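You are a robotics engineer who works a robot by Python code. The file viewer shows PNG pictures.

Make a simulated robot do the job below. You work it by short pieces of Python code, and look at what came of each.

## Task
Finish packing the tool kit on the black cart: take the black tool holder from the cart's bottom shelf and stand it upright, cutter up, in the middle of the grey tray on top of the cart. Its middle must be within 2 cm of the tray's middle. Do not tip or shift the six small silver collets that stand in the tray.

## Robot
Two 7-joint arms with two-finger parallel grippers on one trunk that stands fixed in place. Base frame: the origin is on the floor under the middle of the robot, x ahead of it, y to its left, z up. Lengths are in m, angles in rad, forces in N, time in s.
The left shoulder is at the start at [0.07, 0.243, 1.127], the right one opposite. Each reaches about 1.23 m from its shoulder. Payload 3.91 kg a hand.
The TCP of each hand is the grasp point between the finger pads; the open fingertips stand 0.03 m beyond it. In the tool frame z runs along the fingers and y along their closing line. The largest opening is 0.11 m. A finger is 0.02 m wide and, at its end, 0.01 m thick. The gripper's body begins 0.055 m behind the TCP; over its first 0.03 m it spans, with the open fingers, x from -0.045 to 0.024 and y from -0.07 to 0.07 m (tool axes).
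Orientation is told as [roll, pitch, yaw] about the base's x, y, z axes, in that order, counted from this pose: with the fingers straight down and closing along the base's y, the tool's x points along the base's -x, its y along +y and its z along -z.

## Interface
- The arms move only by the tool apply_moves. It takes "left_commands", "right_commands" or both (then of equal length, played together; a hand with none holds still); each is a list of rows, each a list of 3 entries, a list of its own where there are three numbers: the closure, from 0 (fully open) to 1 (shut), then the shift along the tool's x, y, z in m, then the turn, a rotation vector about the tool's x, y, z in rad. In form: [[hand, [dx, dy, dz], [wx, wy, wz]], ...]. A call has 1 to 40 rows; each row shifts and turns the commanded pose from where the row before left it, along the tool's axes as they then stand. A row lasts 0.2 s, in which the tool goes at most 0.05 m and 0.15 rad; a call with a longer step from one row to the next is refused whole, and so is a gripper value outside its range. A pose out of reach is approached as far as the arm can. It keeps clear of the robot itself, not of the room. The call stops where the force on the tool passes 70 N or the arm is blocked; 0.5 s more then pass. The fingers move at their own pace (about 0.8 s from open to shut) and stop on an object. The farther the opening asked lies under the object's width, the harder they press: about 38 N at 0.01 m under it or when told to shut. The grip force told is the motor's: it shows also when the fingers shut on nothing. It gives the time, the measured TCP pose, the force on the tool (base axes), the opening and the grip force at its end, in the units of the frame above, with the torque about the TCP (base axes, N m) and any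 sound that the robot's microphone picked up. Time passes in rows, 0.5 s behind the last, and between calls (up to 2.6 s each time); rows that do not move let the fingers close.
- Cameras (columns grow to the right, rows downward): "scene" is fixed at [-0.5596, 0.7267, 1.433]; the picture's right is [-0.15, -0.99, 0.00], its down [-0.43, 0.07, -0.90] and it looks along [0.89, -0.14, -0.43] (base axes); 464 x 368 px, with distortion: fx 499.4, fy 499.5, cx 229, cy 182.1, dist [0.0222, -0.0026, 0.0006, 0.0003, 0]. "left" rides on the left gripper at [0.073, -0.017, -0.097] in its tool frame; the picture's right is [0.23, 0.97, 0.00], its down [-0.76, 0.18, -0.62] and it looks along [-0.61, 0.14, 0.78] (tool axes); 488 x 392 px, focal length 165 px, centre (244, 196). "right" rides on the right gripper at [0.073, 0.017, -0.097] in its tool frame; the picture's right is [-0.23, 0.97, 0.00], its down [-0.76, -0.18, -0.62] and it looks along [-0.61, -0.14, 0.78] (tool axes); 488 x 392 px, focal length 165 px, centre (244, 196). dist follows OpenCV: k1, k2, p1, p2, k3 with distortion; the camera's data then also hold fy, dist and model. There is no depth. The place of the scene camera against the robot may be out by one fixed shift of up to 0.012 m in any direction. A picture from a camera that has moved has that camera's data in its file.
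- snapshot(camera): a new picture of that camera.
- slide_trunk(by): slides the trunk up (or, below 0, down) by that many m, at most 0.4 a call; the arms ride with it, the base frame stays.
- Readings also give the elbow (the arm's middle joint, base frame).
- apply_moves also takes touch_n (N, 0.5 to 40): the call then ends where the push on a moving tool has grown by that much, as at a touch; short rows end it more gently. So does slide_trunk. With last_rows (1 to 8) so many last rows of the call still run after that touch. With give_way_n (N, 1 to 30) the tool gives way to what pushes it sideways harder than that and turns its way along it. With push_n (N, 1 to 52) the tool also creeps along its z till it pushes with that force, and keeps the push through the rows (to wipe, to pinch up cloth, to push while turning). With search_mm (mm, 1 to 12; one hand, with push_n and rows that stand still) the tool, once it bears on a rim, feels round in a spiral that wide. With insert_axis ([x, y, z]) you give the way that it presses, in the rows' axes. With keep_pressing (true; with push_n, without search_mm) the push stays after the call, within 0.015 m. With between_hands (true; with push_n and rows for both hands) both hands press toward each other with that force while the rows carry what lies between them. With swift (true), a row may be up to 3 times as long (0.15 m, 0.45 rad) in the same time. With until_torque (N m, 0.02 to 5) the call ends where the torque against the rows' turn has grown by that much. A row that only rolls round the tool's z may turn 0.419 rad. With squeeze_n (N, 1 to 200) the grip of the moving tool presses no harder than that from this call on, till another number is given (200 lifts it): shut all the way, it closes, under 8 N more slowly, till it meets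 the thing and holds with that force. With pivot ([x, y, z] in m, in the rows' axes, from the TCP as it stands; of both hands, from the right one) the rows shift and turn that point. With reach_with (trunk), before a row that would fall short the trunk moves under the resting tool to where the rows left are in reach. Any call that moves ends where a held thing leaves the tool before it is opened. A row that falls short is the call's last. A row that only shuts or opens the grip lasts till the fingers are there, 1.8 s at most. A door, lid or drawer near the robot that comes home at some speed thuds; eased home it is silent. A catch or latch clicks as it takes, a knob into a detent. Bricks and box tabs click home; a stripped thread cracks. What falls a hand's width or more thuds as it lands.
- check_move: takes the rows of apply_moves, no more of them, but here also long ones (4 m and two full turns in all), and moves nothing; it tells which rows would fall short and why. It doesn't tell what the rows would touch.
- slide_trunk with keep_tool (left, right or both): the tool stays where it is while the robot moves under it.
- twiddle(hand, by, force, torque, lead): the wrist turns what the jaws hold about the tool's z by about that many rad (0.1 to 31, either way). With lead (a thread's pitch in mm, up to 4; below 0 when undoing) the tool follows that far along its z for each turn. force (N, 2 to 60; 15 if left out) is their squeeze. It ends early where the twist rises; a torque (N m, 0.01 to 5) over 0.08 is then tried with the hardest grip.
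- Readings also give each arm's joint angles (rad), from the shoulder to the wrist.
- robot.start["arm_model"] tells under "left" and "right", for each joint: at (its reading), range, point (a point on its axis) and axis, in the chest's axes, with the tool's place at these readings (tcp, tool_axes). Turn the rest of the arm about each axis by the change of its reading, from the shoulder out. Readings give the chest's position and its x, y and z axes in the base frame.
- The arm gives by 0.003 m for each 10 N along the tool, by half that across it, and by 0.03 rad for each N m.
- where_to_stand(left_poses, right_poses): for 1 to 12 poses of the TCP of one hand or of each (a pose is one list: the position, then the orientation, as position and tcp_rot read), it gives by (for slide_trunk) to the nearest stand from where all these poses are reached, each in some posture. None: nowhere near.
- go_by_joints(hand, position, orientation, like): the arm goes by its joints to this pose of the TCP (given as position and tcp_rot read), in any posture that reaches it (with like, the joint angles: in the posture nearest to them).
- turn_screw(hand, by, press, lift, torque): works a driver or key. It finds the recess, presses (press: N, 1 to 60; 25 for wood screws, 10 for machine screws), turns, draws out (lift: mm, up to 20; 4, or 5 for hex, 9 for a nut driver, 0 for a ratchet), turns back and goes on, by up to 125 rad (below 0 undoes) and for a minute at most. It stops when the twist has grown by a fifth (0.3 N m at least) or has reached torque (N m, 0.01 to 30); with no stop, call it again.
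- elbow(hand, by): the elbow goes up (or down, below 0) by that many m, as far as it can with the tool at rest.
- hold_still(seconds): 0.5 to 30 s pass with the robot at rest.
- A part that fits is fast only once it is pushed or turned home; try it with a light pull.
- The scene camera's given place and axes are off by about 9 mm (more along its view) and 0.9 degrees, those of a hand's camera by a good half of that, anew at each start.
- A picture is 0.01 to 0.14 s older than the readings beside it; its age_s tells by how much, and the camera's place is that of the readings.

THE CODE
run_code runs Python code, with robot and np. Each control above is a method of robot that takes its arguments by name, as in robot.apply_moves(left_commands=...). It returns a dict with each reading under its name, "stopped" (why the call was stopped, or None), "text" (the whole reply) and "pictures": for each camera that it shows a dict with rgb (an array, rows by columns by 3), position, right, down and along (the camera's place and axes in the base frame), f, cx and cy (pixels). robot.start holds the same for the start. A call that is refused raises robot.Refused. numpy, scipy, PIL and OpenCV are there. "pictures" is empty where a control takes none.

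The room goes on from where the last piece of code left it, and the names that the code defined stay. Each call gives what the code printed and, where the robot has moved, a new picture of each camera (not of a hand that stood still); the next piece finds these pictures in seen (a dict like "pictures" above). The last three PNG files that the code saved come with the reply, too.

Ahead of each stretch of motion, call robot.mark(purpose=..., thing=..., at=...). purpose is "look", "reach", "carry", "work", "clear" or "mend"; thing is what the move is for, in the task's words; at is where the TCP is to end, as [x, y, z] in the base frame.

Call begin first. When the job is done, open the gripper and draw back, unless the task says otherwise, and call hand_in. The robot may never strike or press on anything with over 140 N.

Request:
begin()

```text
The code runs in /workdir/runs/start0.
t: 0.0
left_position: [0.5072, 0.5833, 1.1514]
left_tcp_rot: [-0.001, -0.001, 0.001]
left_force: [-0.2, 0.5, 0.0]
left_torque: [0.0, 0.0, 0.01]
left_finger_gap: 0.11
left_grip_force: 0.1
left_joint angles: [0.435, 1.897, -0.182, 2.093, 1.958, -1.646, 0.44]
left_elbow: [0.0327, 0.7556, 1.2925]
right_position: [0.6356, 0.09, 1.1447]
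right_tcp_rot: [-0.001, 0.002, 0.001]
right_force: [0.4, -0.4, 0.0]
right_torque: [0.0, -0.02, 0.01]
right_finger_gap: 0.1102
right_grip_force: 0.1
right_joint angles: [1.609, 0.321, -1.196, 1.866, -1.422, 1.927, -1.564]
right_elbow: [0.5912, -0.3798, 1.1584]
trunk travel left (down, up): [-0.572, 0.368]
chest position: [0.0085, 0.0041, 1.1265]
chest axes: [[1.0, 0.0004, -0.0073], [-0.0004, 1.0, -0.0042], [0.0073, 0.0042, 1.0]]
at 0 s; pictures: scene, right, left
```

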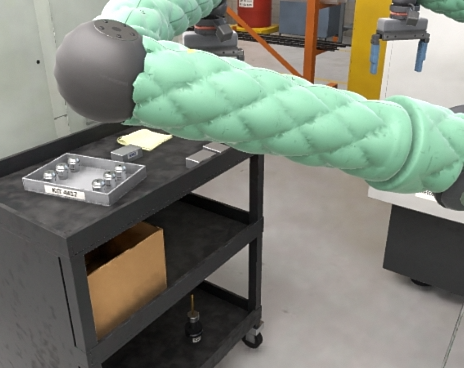

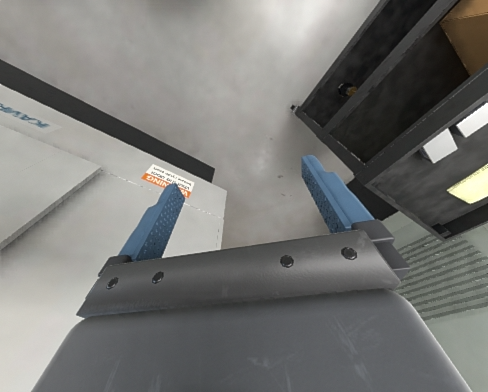

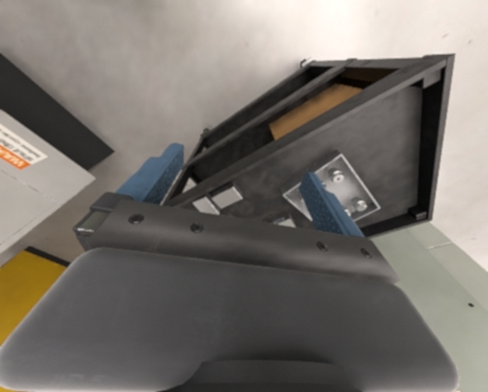

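```python
from PIL import Image
import cv2
S=robot.start
print(S.keys())
for k,p in S['pictures'].items():
    print(k,{a:(b if a!='rgb' else b.shape) for a,b in p.items()})
    Image.fromarray(p['rgb']).resize((p['rgb'].shape[1]*3,p['rgb'].shape[0]*3),Image.BICUBIC).save(f'{k}0.png')
print(S['arm_model'])
```

```text
dict_keys(['stopped', 'text', 't', 'left_position', 'left_tcp_rot', 'left_force', 'left_torque', 'left_finger_gap', 'left_grip_force', 'left_joint angles', 'left_elbow', 'right_position', 'right_tcp_rot', 'right_force', 'right_torque', 'right_finger_gap', 'right_grip_force', 'right_joint angles', 'right_elbow', 'trunk travel left (down, up)', 'chest position', 'chest axes', 'pictures', 'arm_model'])
scene {'position': array([-0.5596,  0.7267,  1.433 ]), 'right': array([-0.1535, -0.9882,  0.    ]), 'down': array([-0.4283,  0.0665, -0.9012]), 'along': array([ 0.8905, -0.1383, -0.4335]), 'f': 499.4, 'cx': 229.0, 'cy': 182.1, 'fy': 499.5, 'dist': array([ 0.0222, -0.0026,  0.0006,  0.0003,  0.    ]), 'model': 'radial', 'age_s': 0.075, 'rgb': (368, 464, 3)}
right {'position': array([0.5616, 0.1073, 1.2428]), 'right': array([0.2284, 0.9736, 0.    ]), 'down': array([ 0.7627, -0.1789,  0.6216]), 'along': array([ 0.6053, -0.1418, -0.7833]), 'f': 165.3, 'cx': 244.0, 'cy': 196.0, 'age_s': 0.034, 'rgb': (392, 488, 3)}
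left {'position': array([0.4338, 0.5669, 1.2485]), 'right': array([-0.2297,  0.9733, -0.002 ]), 'down': array([0.7614, 0.181 , 0.6225]), 'along': array([ 0.6063,  0.1414, -0.7825]), 'f': 165.3, 'cx': 244.0, 'cy': 196.0, 'age_s': 0.038, 'rgb': (392, 488, 3)}
{'left': {'at': [0.43494, 1.89682, -0.18151, 2.09317, 1.95756, -1.64619, 0.43912], 'range': [[-1.15192, 2.96706], [-0.40143, 2.56563], [-2.56563, 2.56563], [0.03491, 2.51327], [-2.86234, 2.86234], [-2.00713, 2.00713], [-3.00197, 3.00197]], 'point': [[0.0617, 0.1512, 0.0018], [0.0617, 0.2378, 0.0022], [0.0395, 0.3913, 0.0498], [0.0233, 0.7516, 0.1707], [0.1808, 0.7155, 0.1986], [0.4871, 0.572, 0.2274], [0.4879, 0.5724, 0.1724]], 'axis': [[0.0, -1.0, -0.0042], [0.9038, -0.0018, 0.428], [0.1371, -0.9461, -0.2933], [0.2356, 0.3188, -0.9181], [-0.9022, 0.4228, -0.0848], [-0.4234, -0.9059, -0.0123], [-0.0138, -0.0071, 0.9999]], 'slides': [False, False, False, False, False, False, False], 'tcp': [0.4897, 0.5733, 0.0374], 'tool_axes': [[-0.9999, -0.0017, -0.0138], [-0.0018, 1.0, 0.0071], [0.0138, 0.0071, -0.9999]]}, 'right': {'at': [1.60832, 0.32044, -1.1952, 1.86611, -1.42332, 1.92649, -1.56347], 'range': [[-1.15192, 2.96706], [-0.40143, 2.56563], [-2.56563, 2.56563], [0.03491, 2.51327], [-2.86234, 2.86234], [-2.00713, 2.00713], [-3.00197, 3.00197]], 'point': [[0.0617, -0.1606, 0.0005], [0.0617, -0.2472, 0.0002], [0.2156, -0.2983, 0.0069], [0.5848, -0.3849, 0.0367], [0.6195, -0.2372, 0.099], [0.6156, 0.0802, 0.2194], [0.6163, 0.0806, 0.1644]], 'axis': [[0.0, -1.0, -0.0042], [0.0449, 0.0042, -0.999], [0.9482, -0.3151, 0.0413], [-0.1571, -0.352, 0.9227], [-0.0117, 0.9349, 0.3546], [-0.9999, -0.0073, -0.0138], [0.0137, 0.007, -0.9999]], 'slides': [False, False, False, False, False, False, False], 'tcp': [0.6182, 0.0815, 0.0294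], 'tool_axes': [[-0.9999, 0.0, -0.0137], [-0.0001, 1.0, 0.007], [0.0137, 0.007, -0.9999]]}}
at 0 s; pictures: scene0.png, right0.png, left0.png
```

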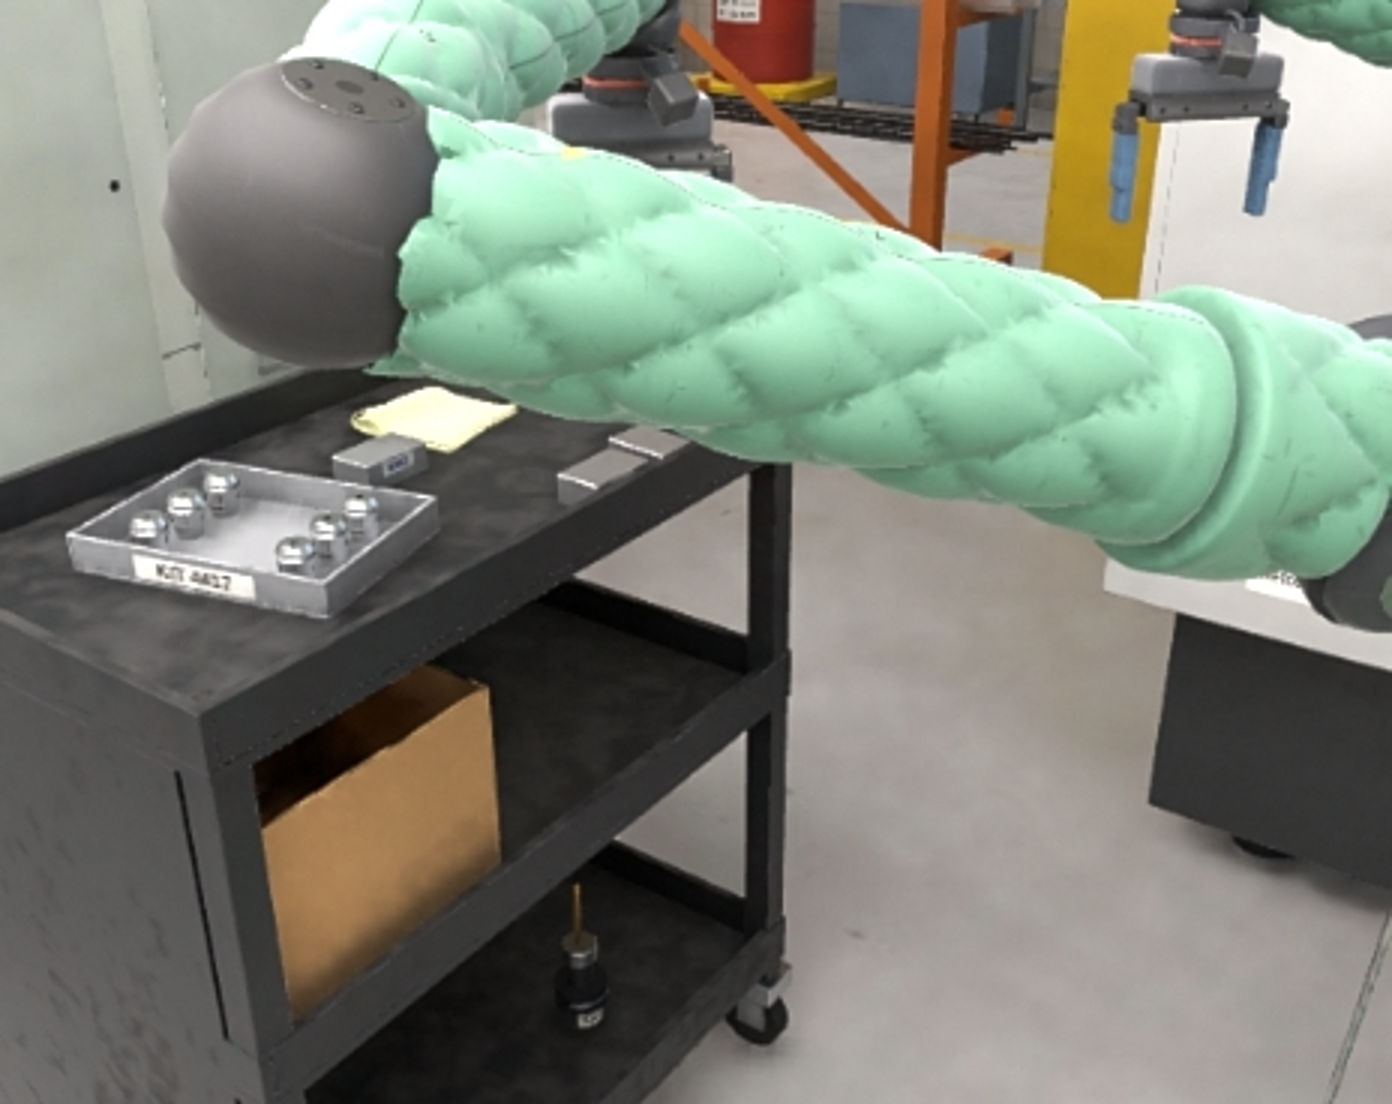

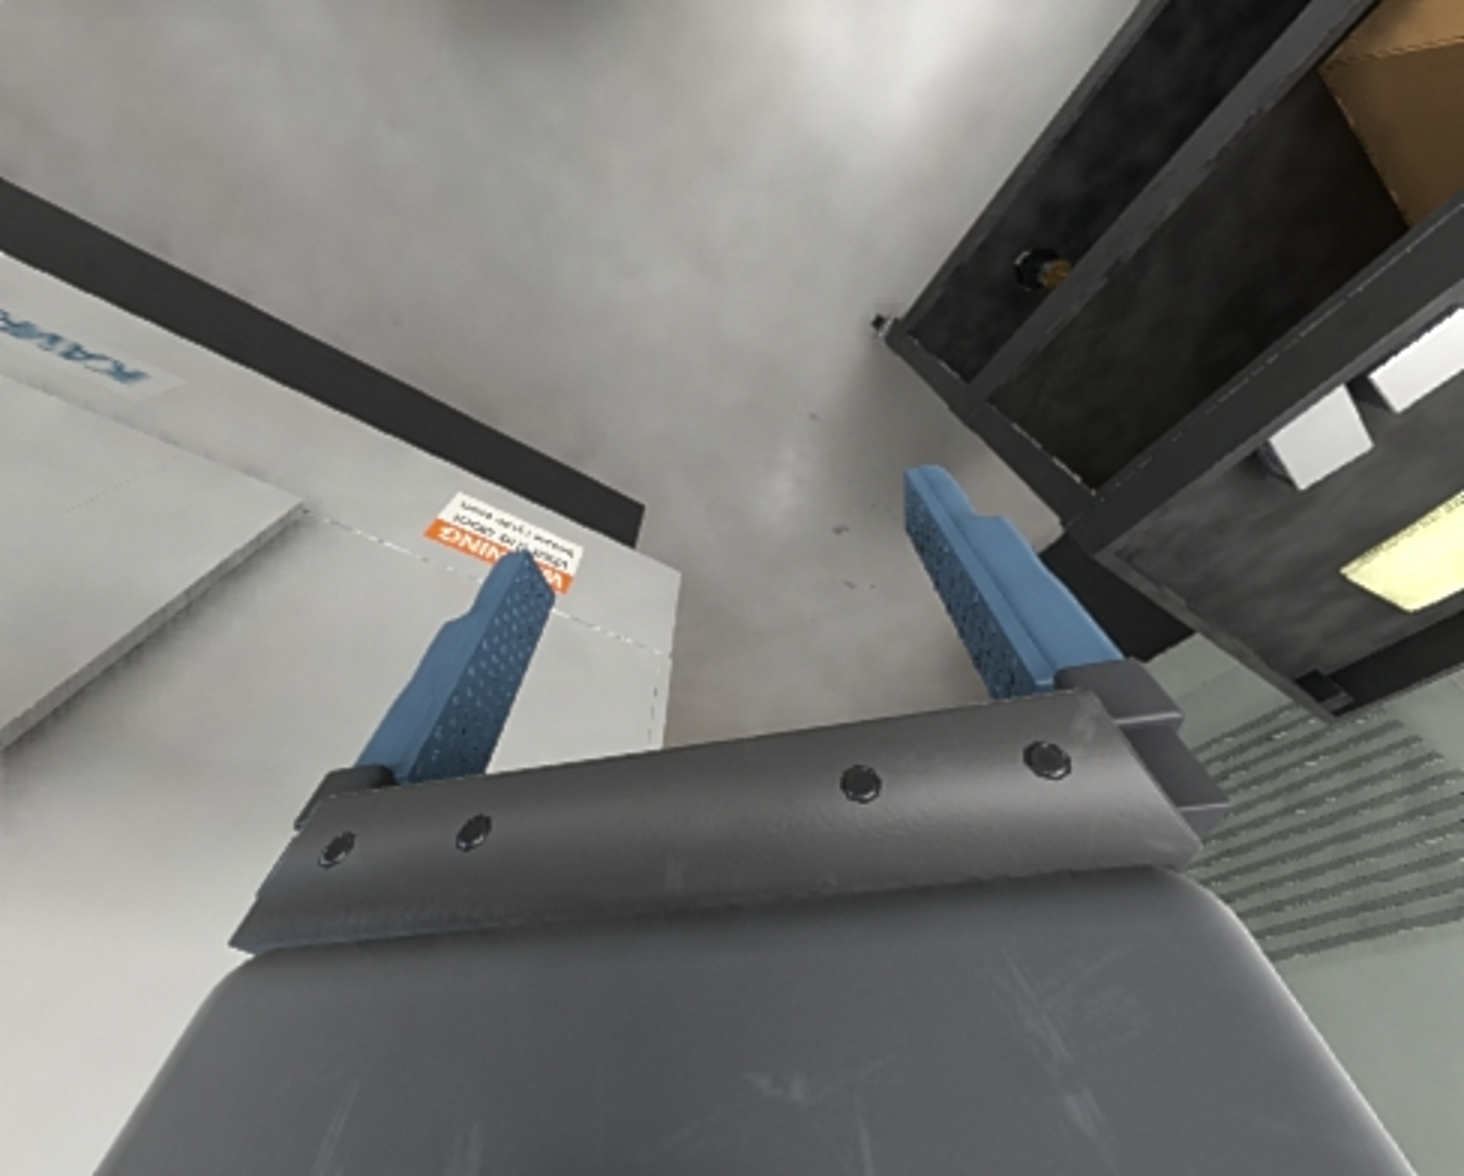

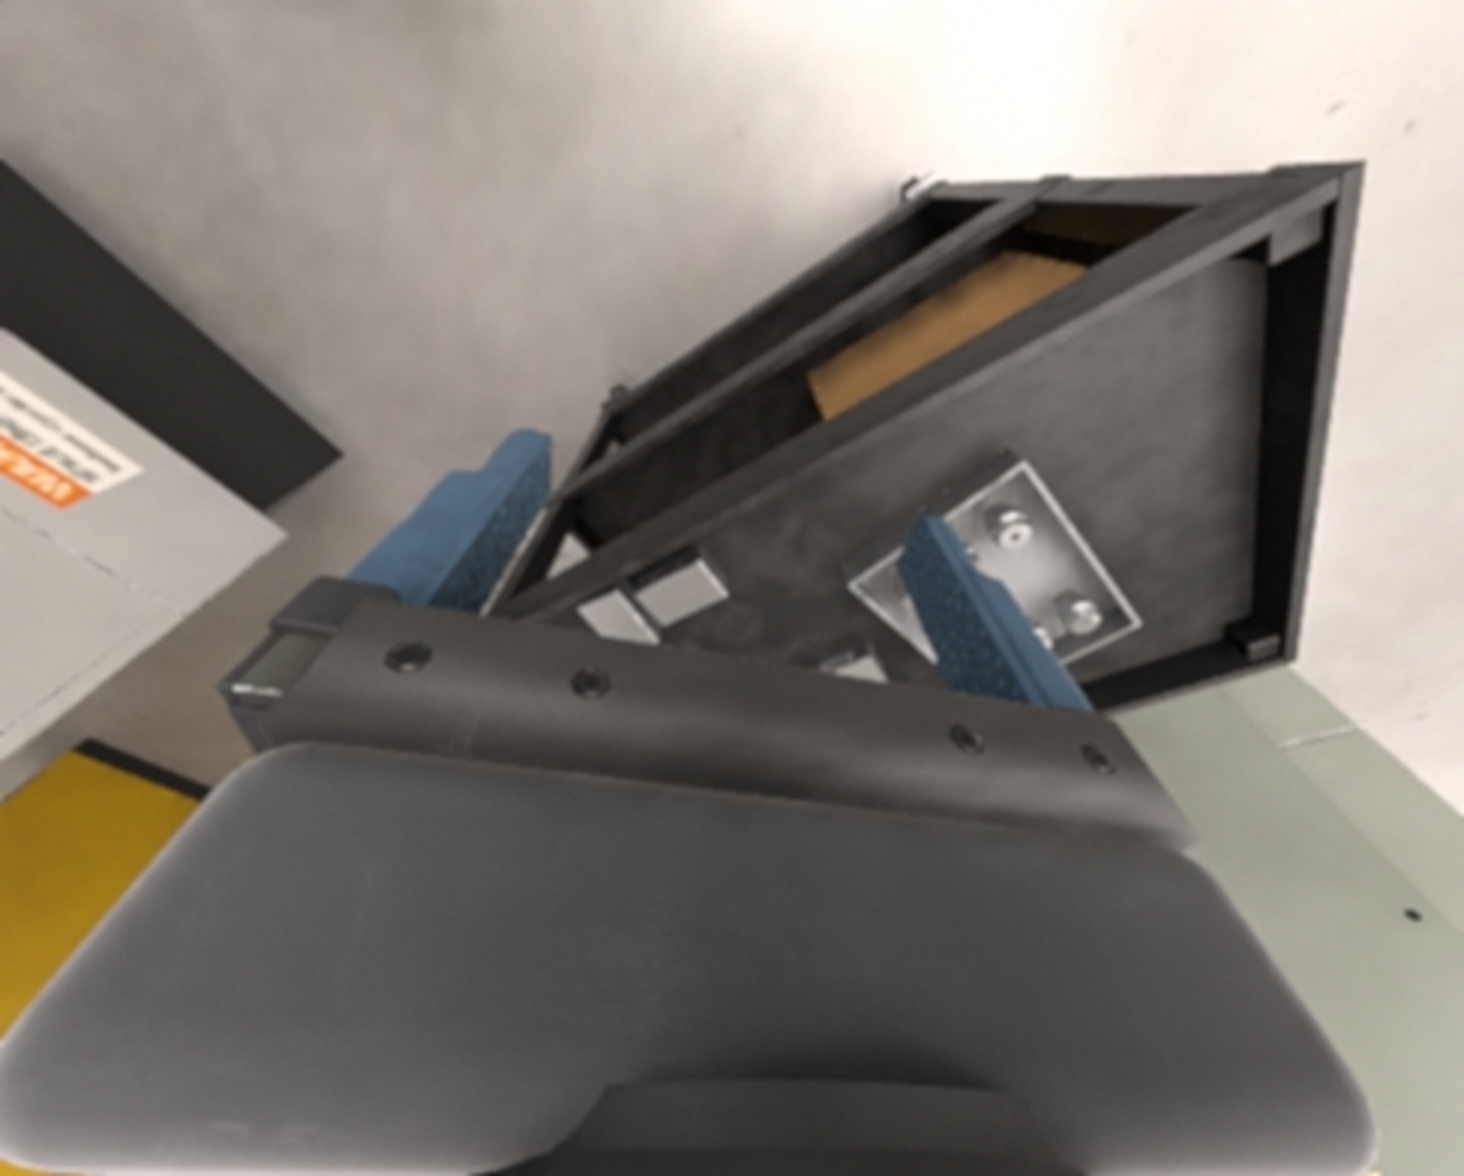

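```python
from PIL import ImageDraw
P0=S['pictures']
def ray(p,u,v):
    if 'dist' in p:
        K=np.array([[p['f'],0,p['cx']],[0,p.get('fy',p['f']),p['cy']],[0,0,1]])
        x,y=cv2.undistortPoints(np.array([[[u,v]]],float),K,np.array(p['dist']))[0,0]
    else:
        x=(u-p['cx'])/p['f'];y=(v-p['cy'])/p['f']
    d=np.array(p['along'])+x*np.array(p['right'])+y*np.array(p['down'])
    return np.array(p['position']),d/np.linalg.norm(d)
def proj(p,X):
    d=np.array(X)-p['position']
    x=d@p['right']/(d@p['along']);y=d@p['down']/(d@p['along'])
    if 'dist' in p:
        k1,k2,p1,p2,k3=p['dist'];r2=x*x+y*y;s=1+k1*r2+k2*r2*r2
        x,y=x*s+2*p1*x*y+p2*(r2+2*x*x),y*s+p1*(r2+2*y*y)+2*p2*x*y
    return np.array([p['cx']+p['f']*x,p['cy']+p.get('fy',p['f'])*y])
def tri(*rs):
    A=np.zeros((3,3));b=np.zeros(3)
    for o,d in rs:
        M=np.eye(3)-np.outer(d,d);A+=M;b+=M@o
    X=np.linalg.solve(A,b)
    return X,[round(float(np.linalg.norm(np.cross(X-o,d))),4) for o,d in rs]
def onz(p,u,v,z):
    o,d=ray(p,u,v);return o+d*(z-o[2])/d[2]
def crop(p,u0,v0,u1,v1,name,s=10,gamma=1.0,step=10,pts=None):
    im=p['rgb'][v0:v1,u0:u1].astype(float)/255
    im=(im**gamma*255).astype(np.uint8)
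    I=Image.fromarray(im).resize(((u1-u0)*s,(v1-v0)*s),Image.BICUBIC)
    D=ImageDraw.Draw(I)
    for u in range((u0//step+1)*step,u1,step):
        x=(u-u0+0.5)*s;D.line([x,0,x,10],fill=(255,255,0));D.text((x+2,10),str(u),fill=(255,255,0))
        for v in range((v0//step+1)*step,v1,step):
            y=(v-v0+0.5)*s;D.ellipse([x-1,y-1,x+1,y+1],fill=(255,0,0))
    for v in range((v0//step+1)*step,v1,step):
        y=(v-v0+0.5)*s;D.line([0,y,10,y],fill=(255,255,0));D.text((12,y-5),str(v),fill=(255,255,0))
    if pts is not None:
        for X in pts:
            u,v=proj(p,X);x=(u-u0+0.5)*s;y=(v-v0+0.5)*s
            D.ellipse([x-2,y-2,x+2,y+2],fill=(0,255,0))
    I.save(name)
crop(P0['scene'],160,270,280,368,'a.png',10,0.6)
crop(P0['right'],280,50,400,190,'b.png',9,0.6)
crop(P0['scene'],10,135,160,225,'c.png',9,0.9)
```

```text
at 0 s; pictures: a.png, b.png, c.png
```

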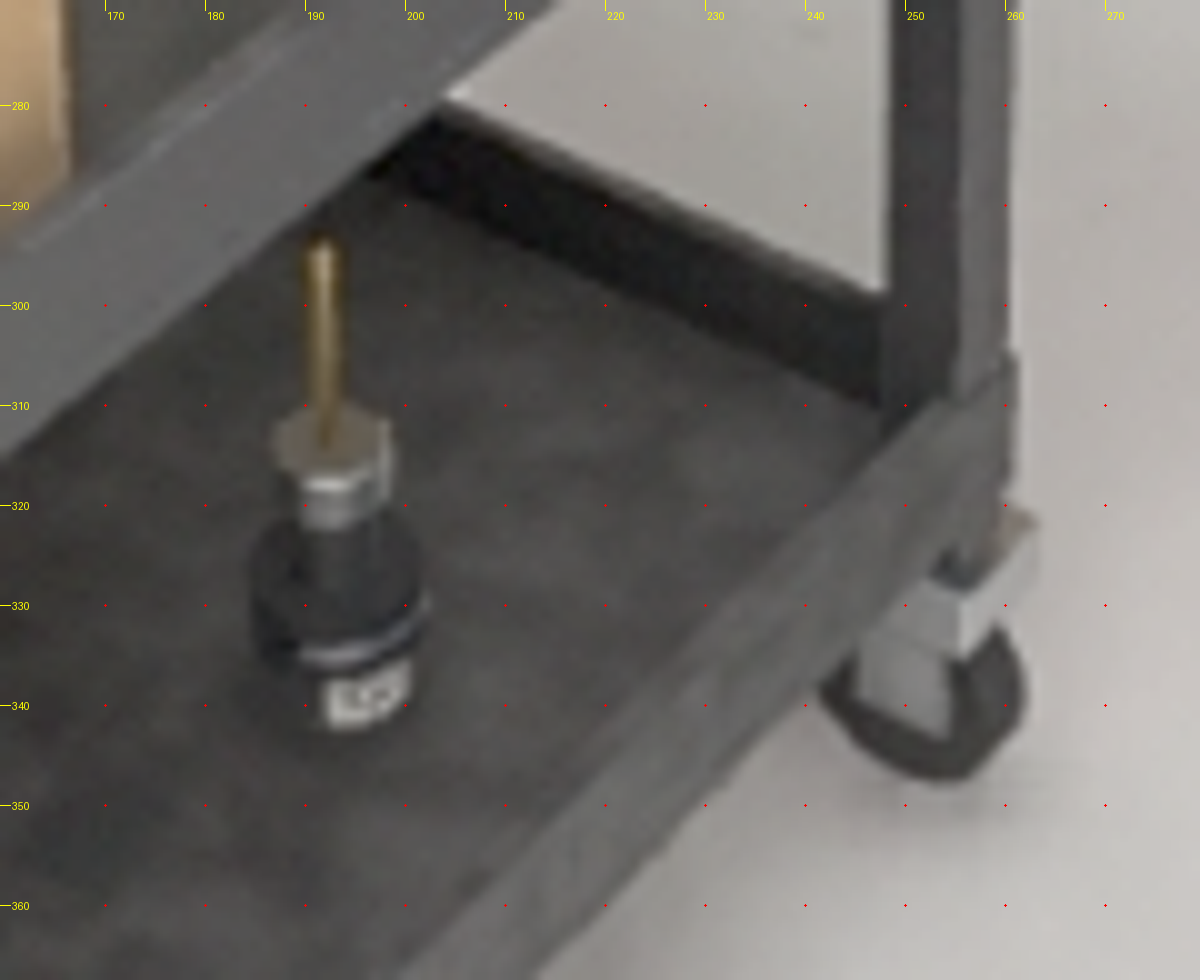

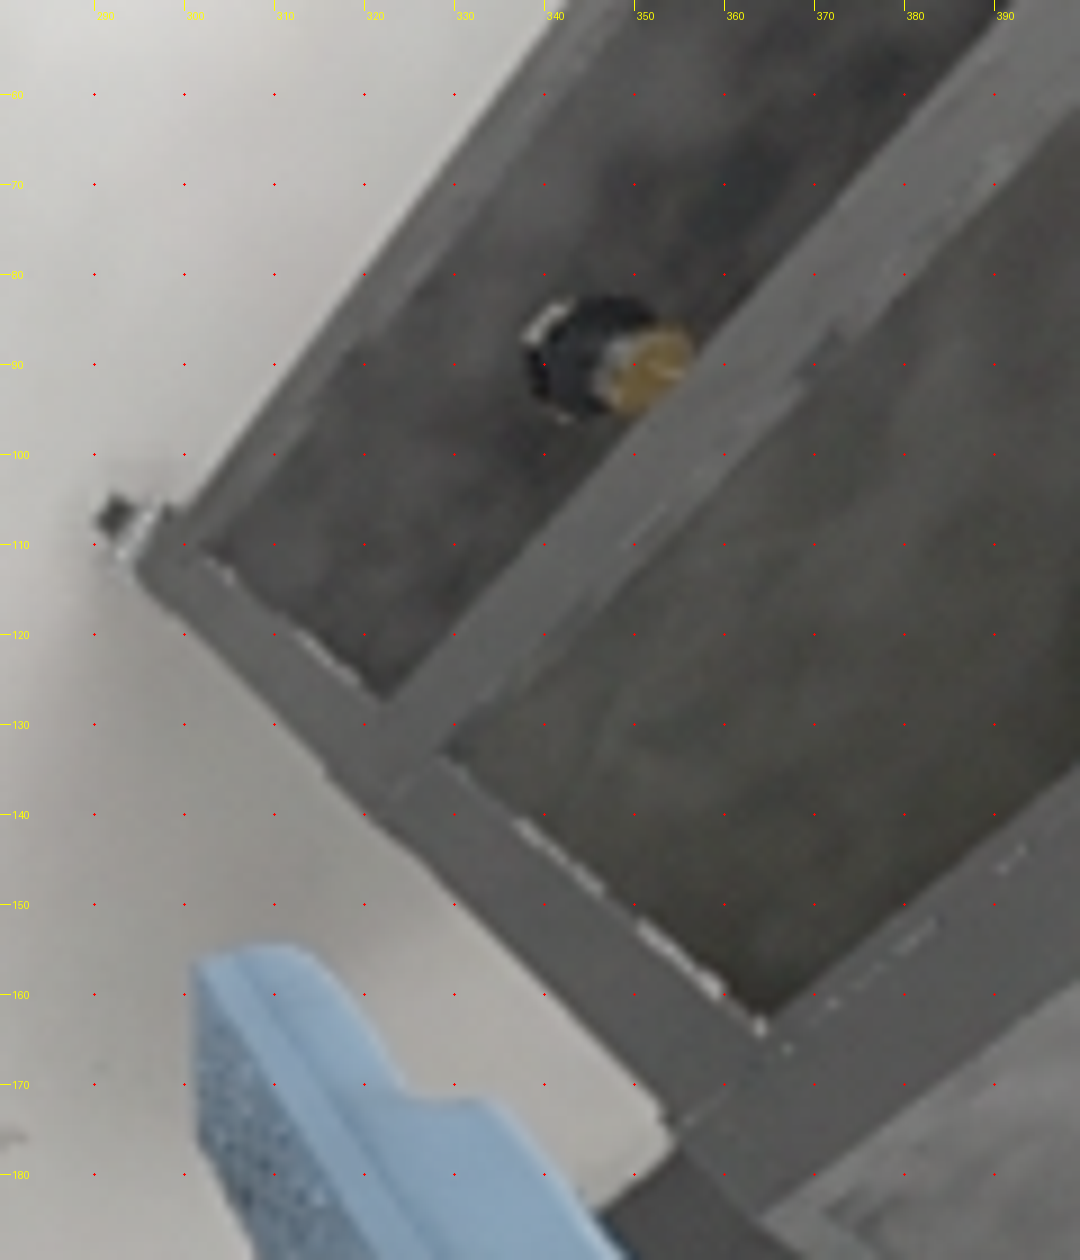

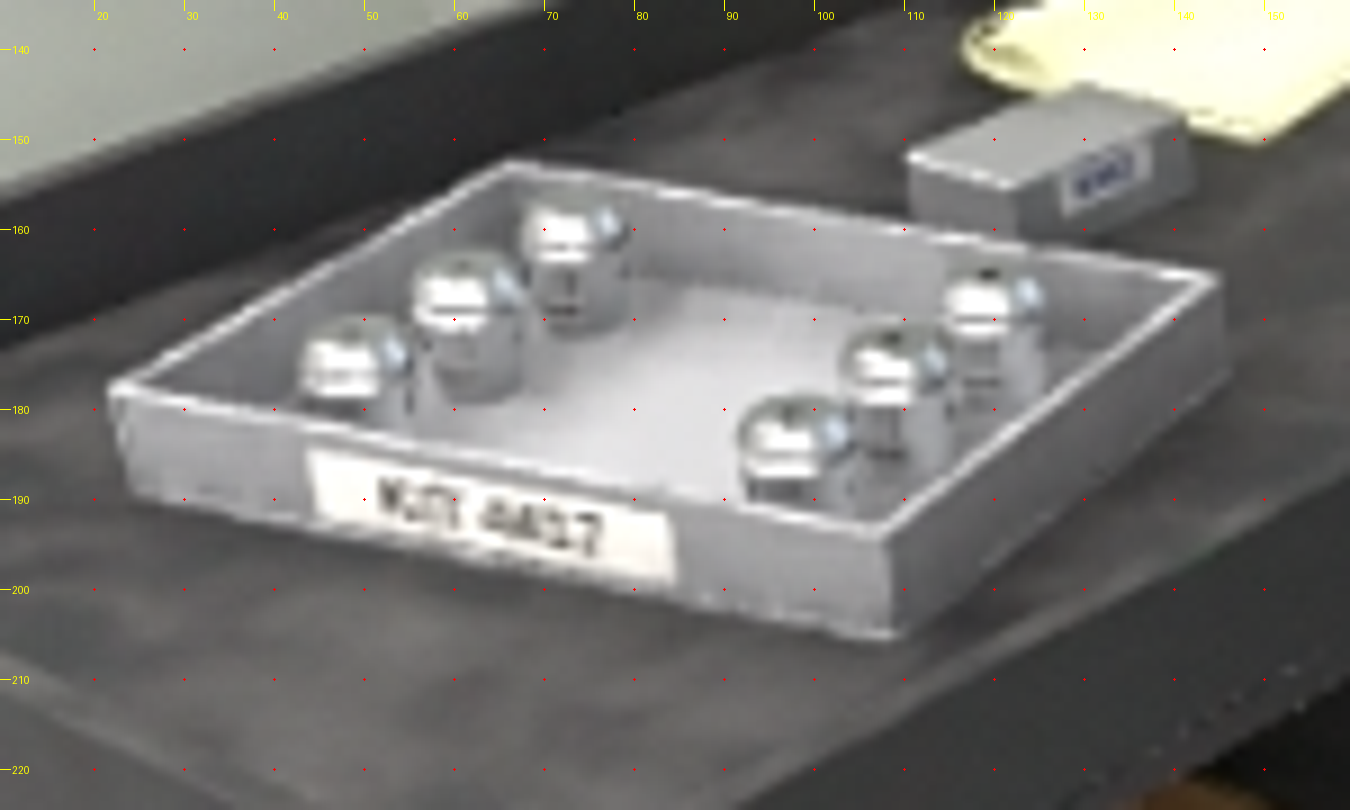

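```python
crop(P0['left'],270,140,400,240,'a.png',10,0.9)
crop(P0['left'],290,40,470,110,'b.png',8,0.6)
crop(P0['scene'],0,190,180,368,'c.png',7,0.6)
```

```text
at 0 s; pictures: a.png, b.png, c.png
```

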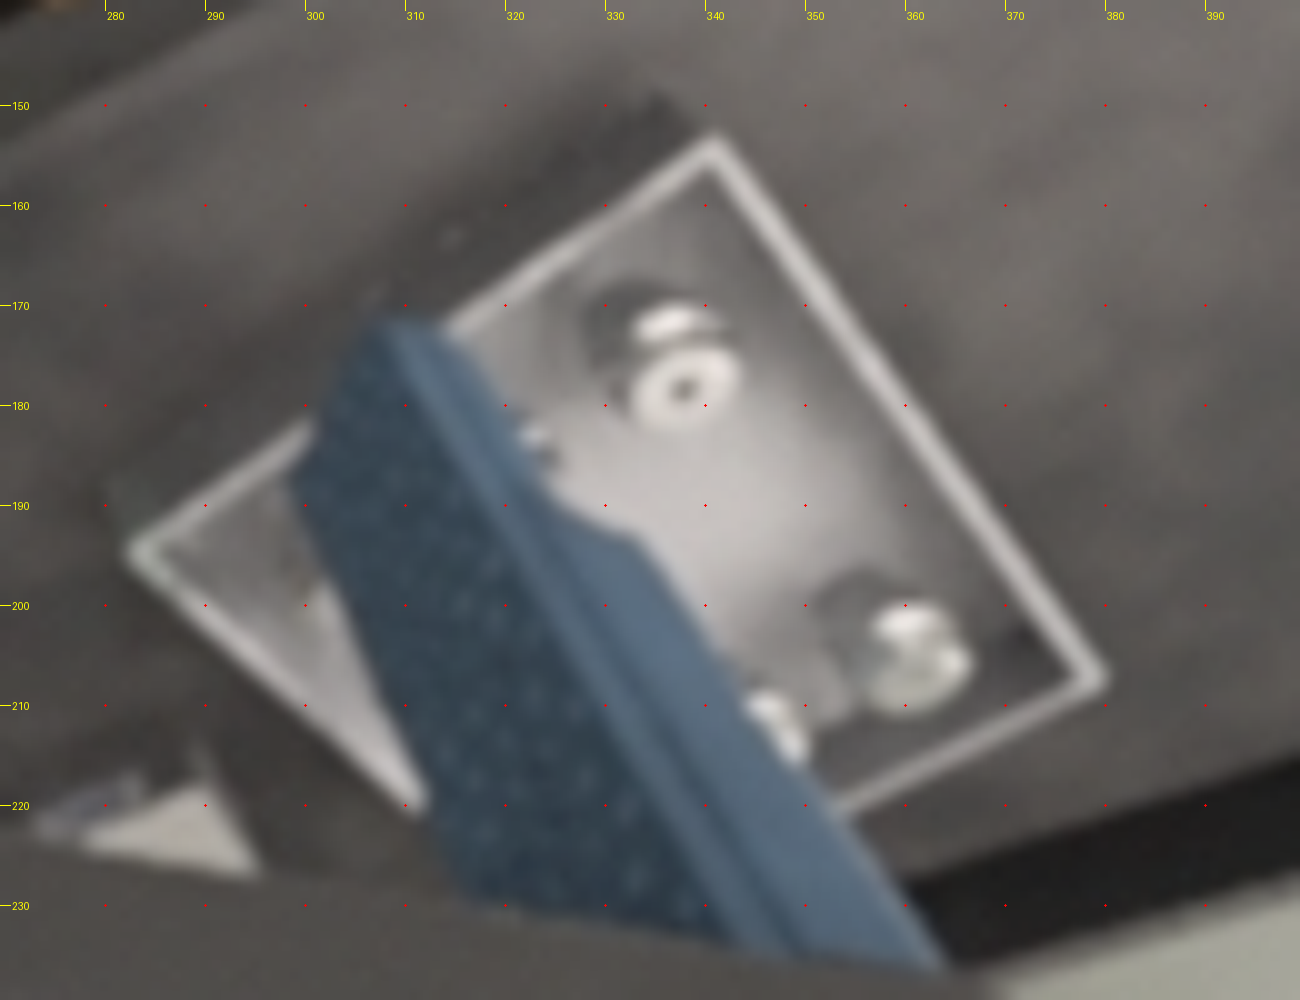

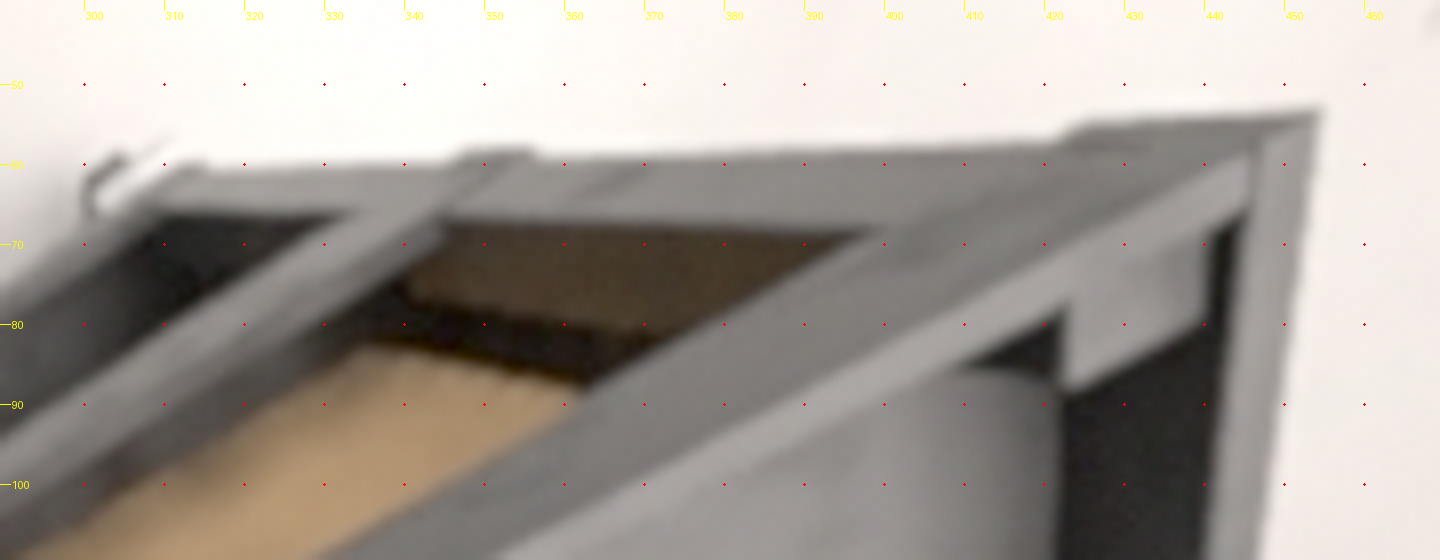

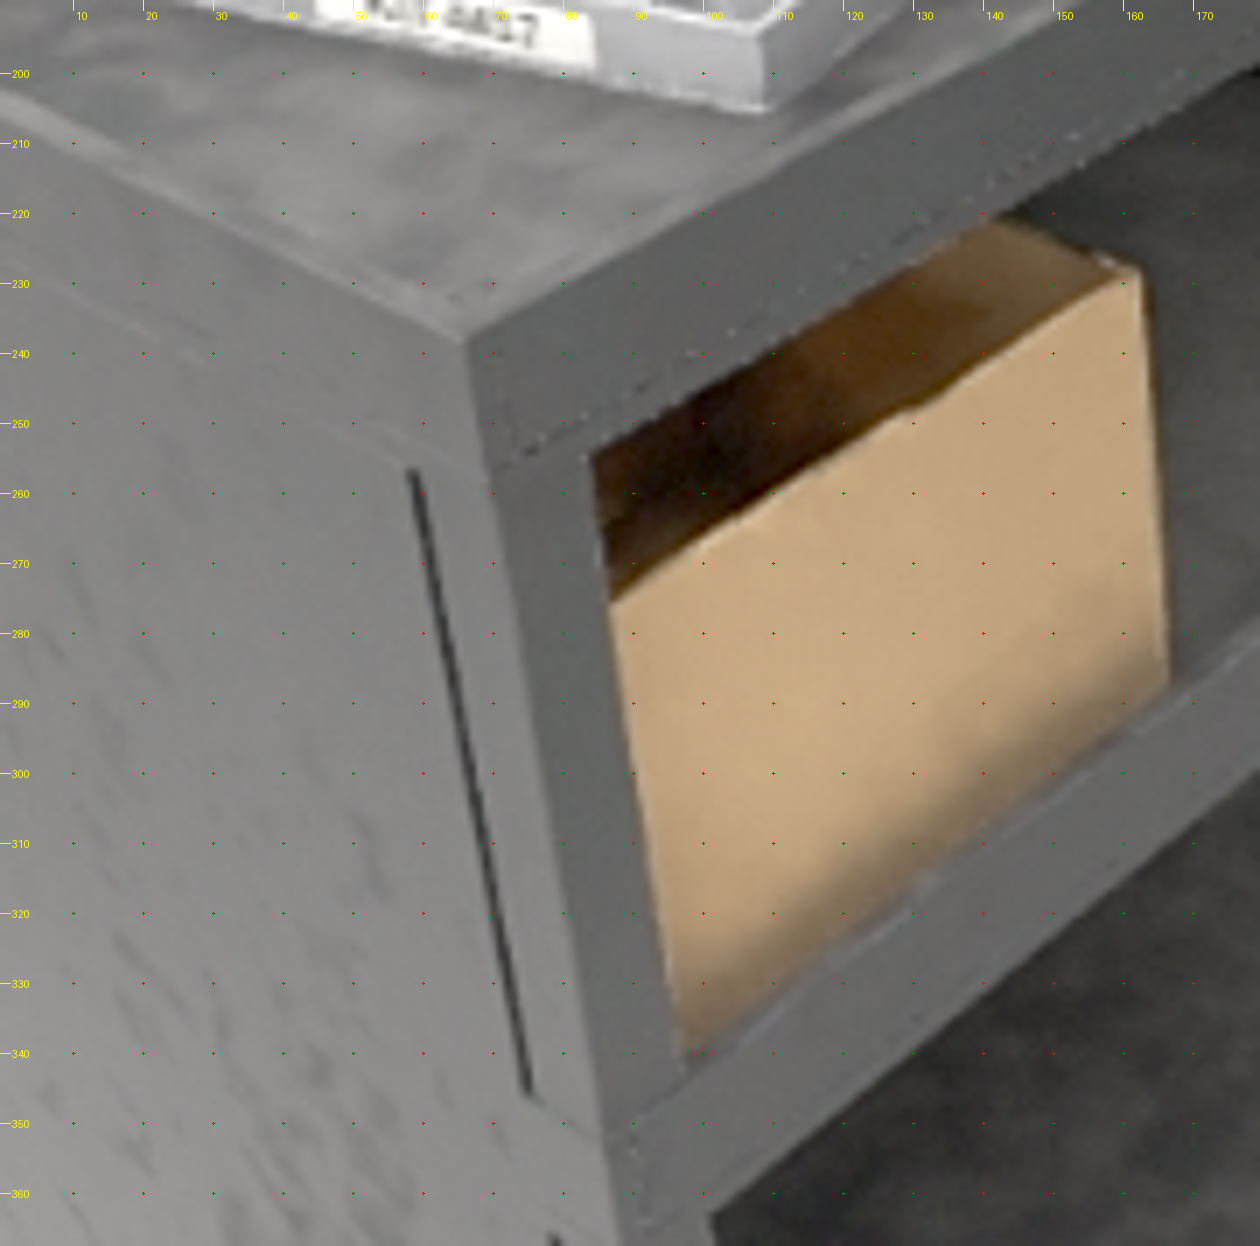

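```python
crop(P0['left'],150,110,300,230,'a.png',9,0.7)
crop(P0['right'],340,0,488,250,'b.png',5,0.7)
crop(P0['scene'],100,110,280,250,'c.png',7,0.6)
```

```text
at 0 s; pictures: a.png, b.png, c.png
```

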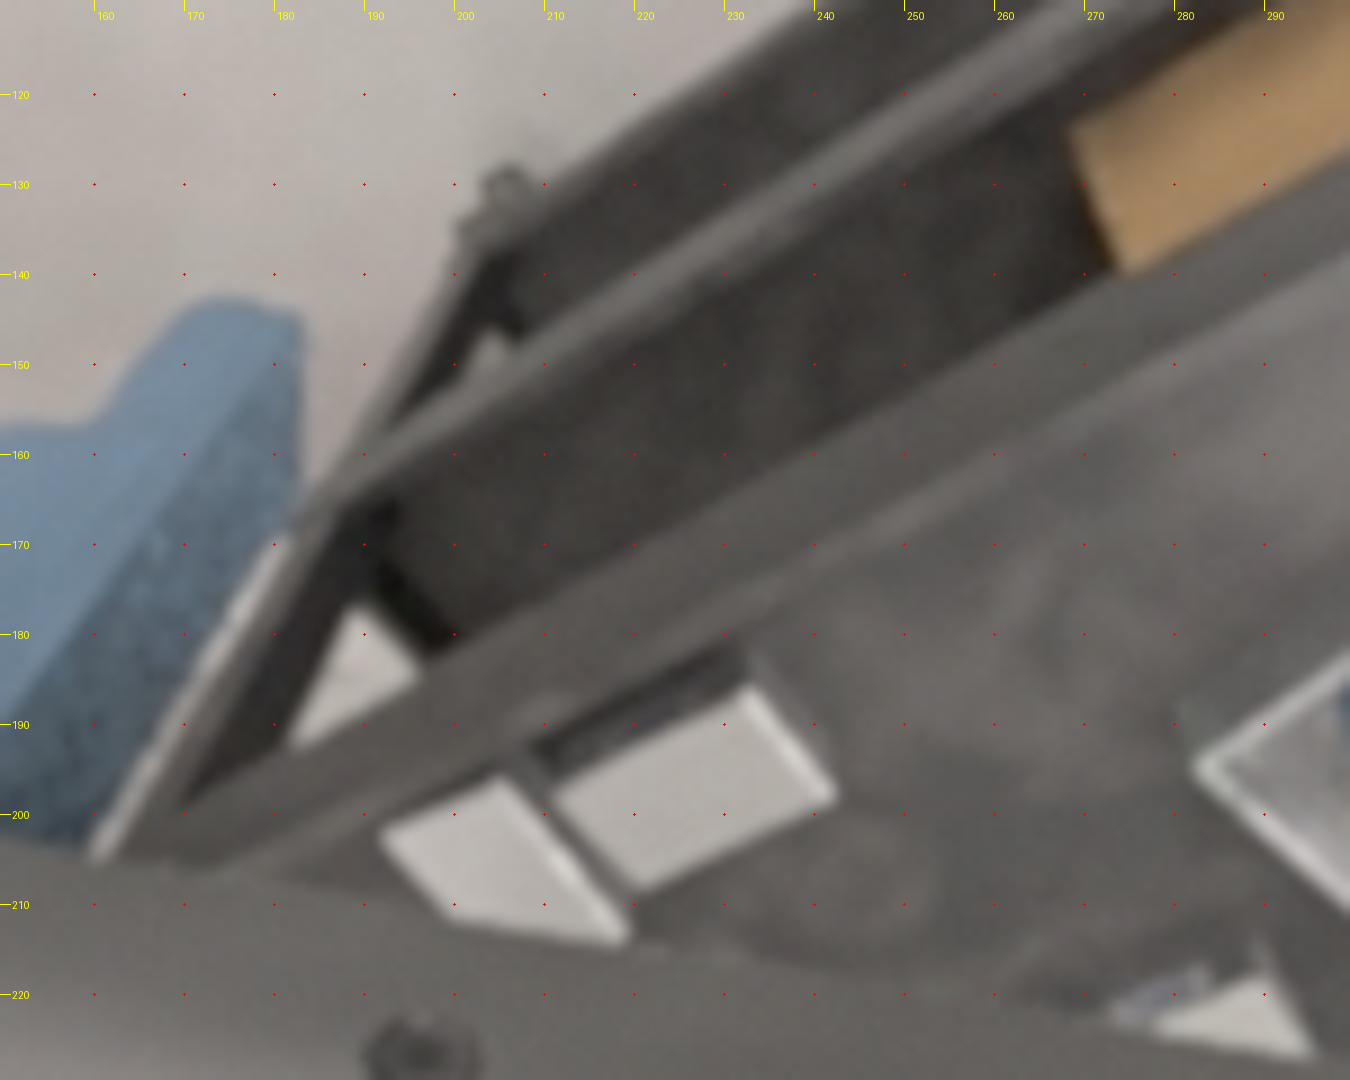

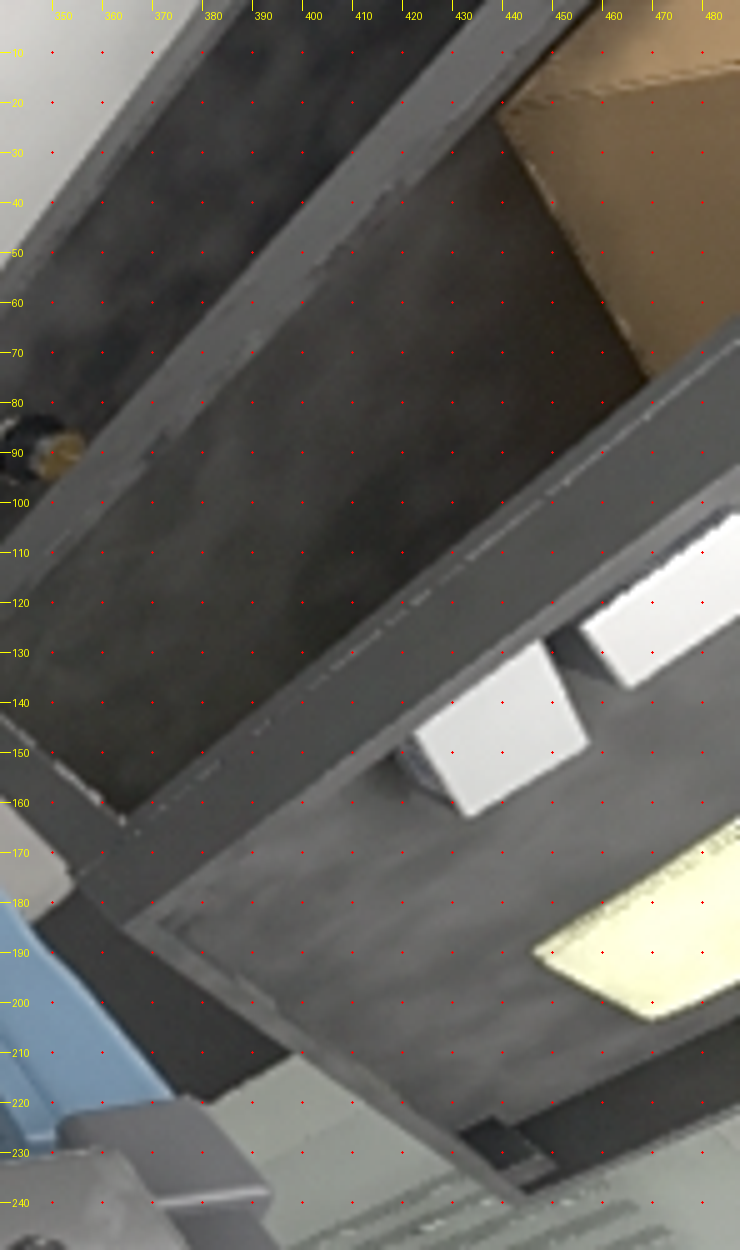

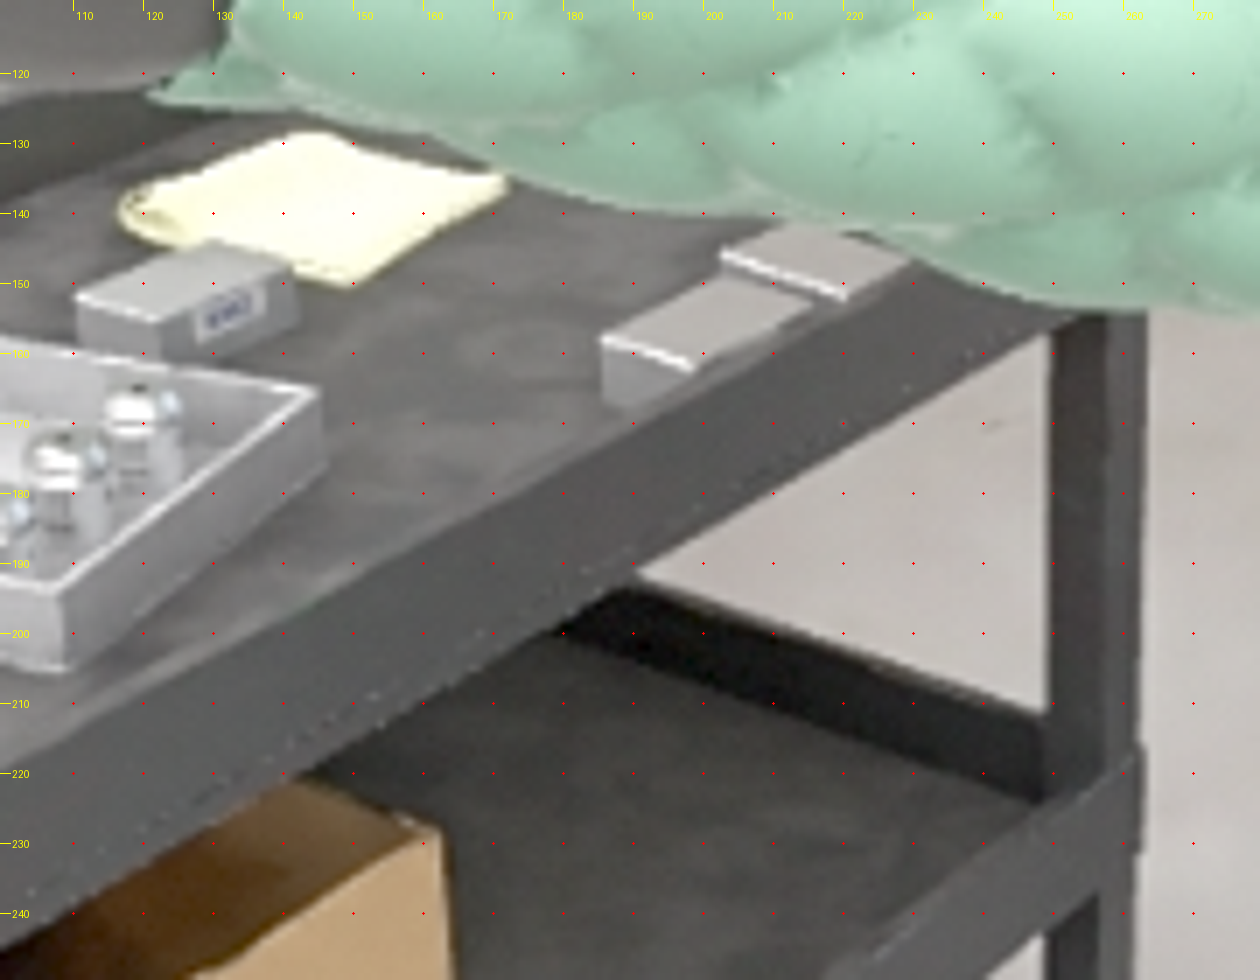

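```python
np.set_printoptions(precision=4,suppress=True)
M={
'trayA':{'scene':(107.7,194.2),'left':(341,152.6)},
'trayB':{'scene':(145.2,165.3),'left':(281.7,194.7)},
'trayD':{'scene':(21.3,177.7),'left':(380.6,207.6)},
'nut':{'scene':(192.5,313.7),'right':(352,90.8)},
'cartNearTop':{'scene':(66,238.5),'left':(454.8,52.6)},
'cartNearTopLow':{'scene':(69.5,257),'left':(423.5,55.5)},
'cartNearMidTop':{'scene':(86,352.5),'left':(356.5,58)},
'box1a':{'scene':(185.3,158),'left':(242.8,198)},
'box1b':{'scene':(198.5,162.3),'left':(233,185.5)},
'box1c':{'scene':(215.7,152.8),'left':(210.7,198),'right':(455.6,125)},
'box1d':{'left':(220.5,208.8),'right':(465.3,137.3)},
'box2a':{'scene':(202.5,146),'left':(220,214),'right':(457.4,148)},
'box2b':{'scene':(220.3,152),'left':(205.3,195.7),'right':(447.7,127.4)},
'box2c':{'scene':(229.5,146.5),'left':(191.5,202),'right':(422,146)},
'cartFarMidTop':{'scene':(262.7,216),'right':(321.5,139.5)},
'cartFarMidLow':{'scene':(262.5,231),'right':(315.5,135.3)},
'cartFarBotTop':{'scene':(261,304.7),'right':(298.5,117)},
'collet1':{'scene':(97.5,180.3),'left':(338,178.4)},
}
for k,m in M.items():
    print(k,*tri(*[ray(P0[c],*uv) for c,uv in m.items()]))
```

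```text
trayA [0.545  0.842  0.8766] [0.0117, 0.0117]
trayB [0.6971 0.75   0.8805] [0.0131, 0.0131]
trayD [0.681  1.0721 0.8718] [0.0111, 0.0111]
nut [0.7949 0.6291 0.2662] [0.0181, 0.0181]
cartNearTop [0.3396 0.9129 0.8871] [0.0089, 0.0089]
cartNearTopLow [0.344  0.9097 0.8374] [0.0128, 0.0128]
cartNearMidTop [0.3404 0.9089 0.5842] [0.0086, 0.0086]
box1a [0.7265 0.6406 0.8865] [0.0101, 0.0101]
box1b [0.6881 0.6062 0.8887] [0.011, 0.011]
box1c [0.7707 0.5461 0.8667] [0.0191, 0.0097, 0.0104]
box1d [0.8061 0.5761 0.858 ] [0.0007, 0.0007]
box2a [0.834  0.5809 0.8645] [0.0177, 0.0089, 0.0099]
box2b [0.7696 0.5307 0.8672] [0.0214, 0.0135, 0.0103]
box2c [0.8048 0.4941 0.8677] [0.0247, 0.0155, 0.0113]
cartFarMidTop [0.8726 0.373  0.5861] [0.0193, 0.0193]
cartFarMidLow [0.8754 0.3703 0.5252] [0.0199, 0.0199]
cartFarBotTop [0.8704 0.3718 0.2161] [0.0146, 0.0146]
collet1 [0.6088 0.8707 0.8848] [0.0118, 0.0118]
at 0 s; pictures: none, as the robot has not moved
```

```python
from scipy.spatial.transform import Rotation as Rot
R0=np.diag([-1.,1,-1])
def Rtool(rpy): return Rot.from_euler('xyz',rpy).as_matrix()@R0
def rpy_of(R): return Rot.from_matrix(R@R0.T).as_euler('xyz')
def tips(r,h):
    R=Rtool(r[h+'_tcp_rot']);p=np.array(r[h+'_position']);g=r[h+'_finger_gap']/2
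    return [p+R@np.array([x,y,0.03]) for x in(-.01,.01) for y in (-g-.01,-g,g,g+.01)]
crop(P0['scene'],360,0,450,90,'a.png',12,0.9,pts=tips(S,'right'))
crop(P0['right'],110,140,390,280,'b.png',5,0.7,pts=tips(S,'right'))
crop(P0['left'],100,120,380,260,'c.png',5,0.7,pts=tips(S,'left'))
```

```text
at 0 s; pictures: a.png, b.png, c.png
```

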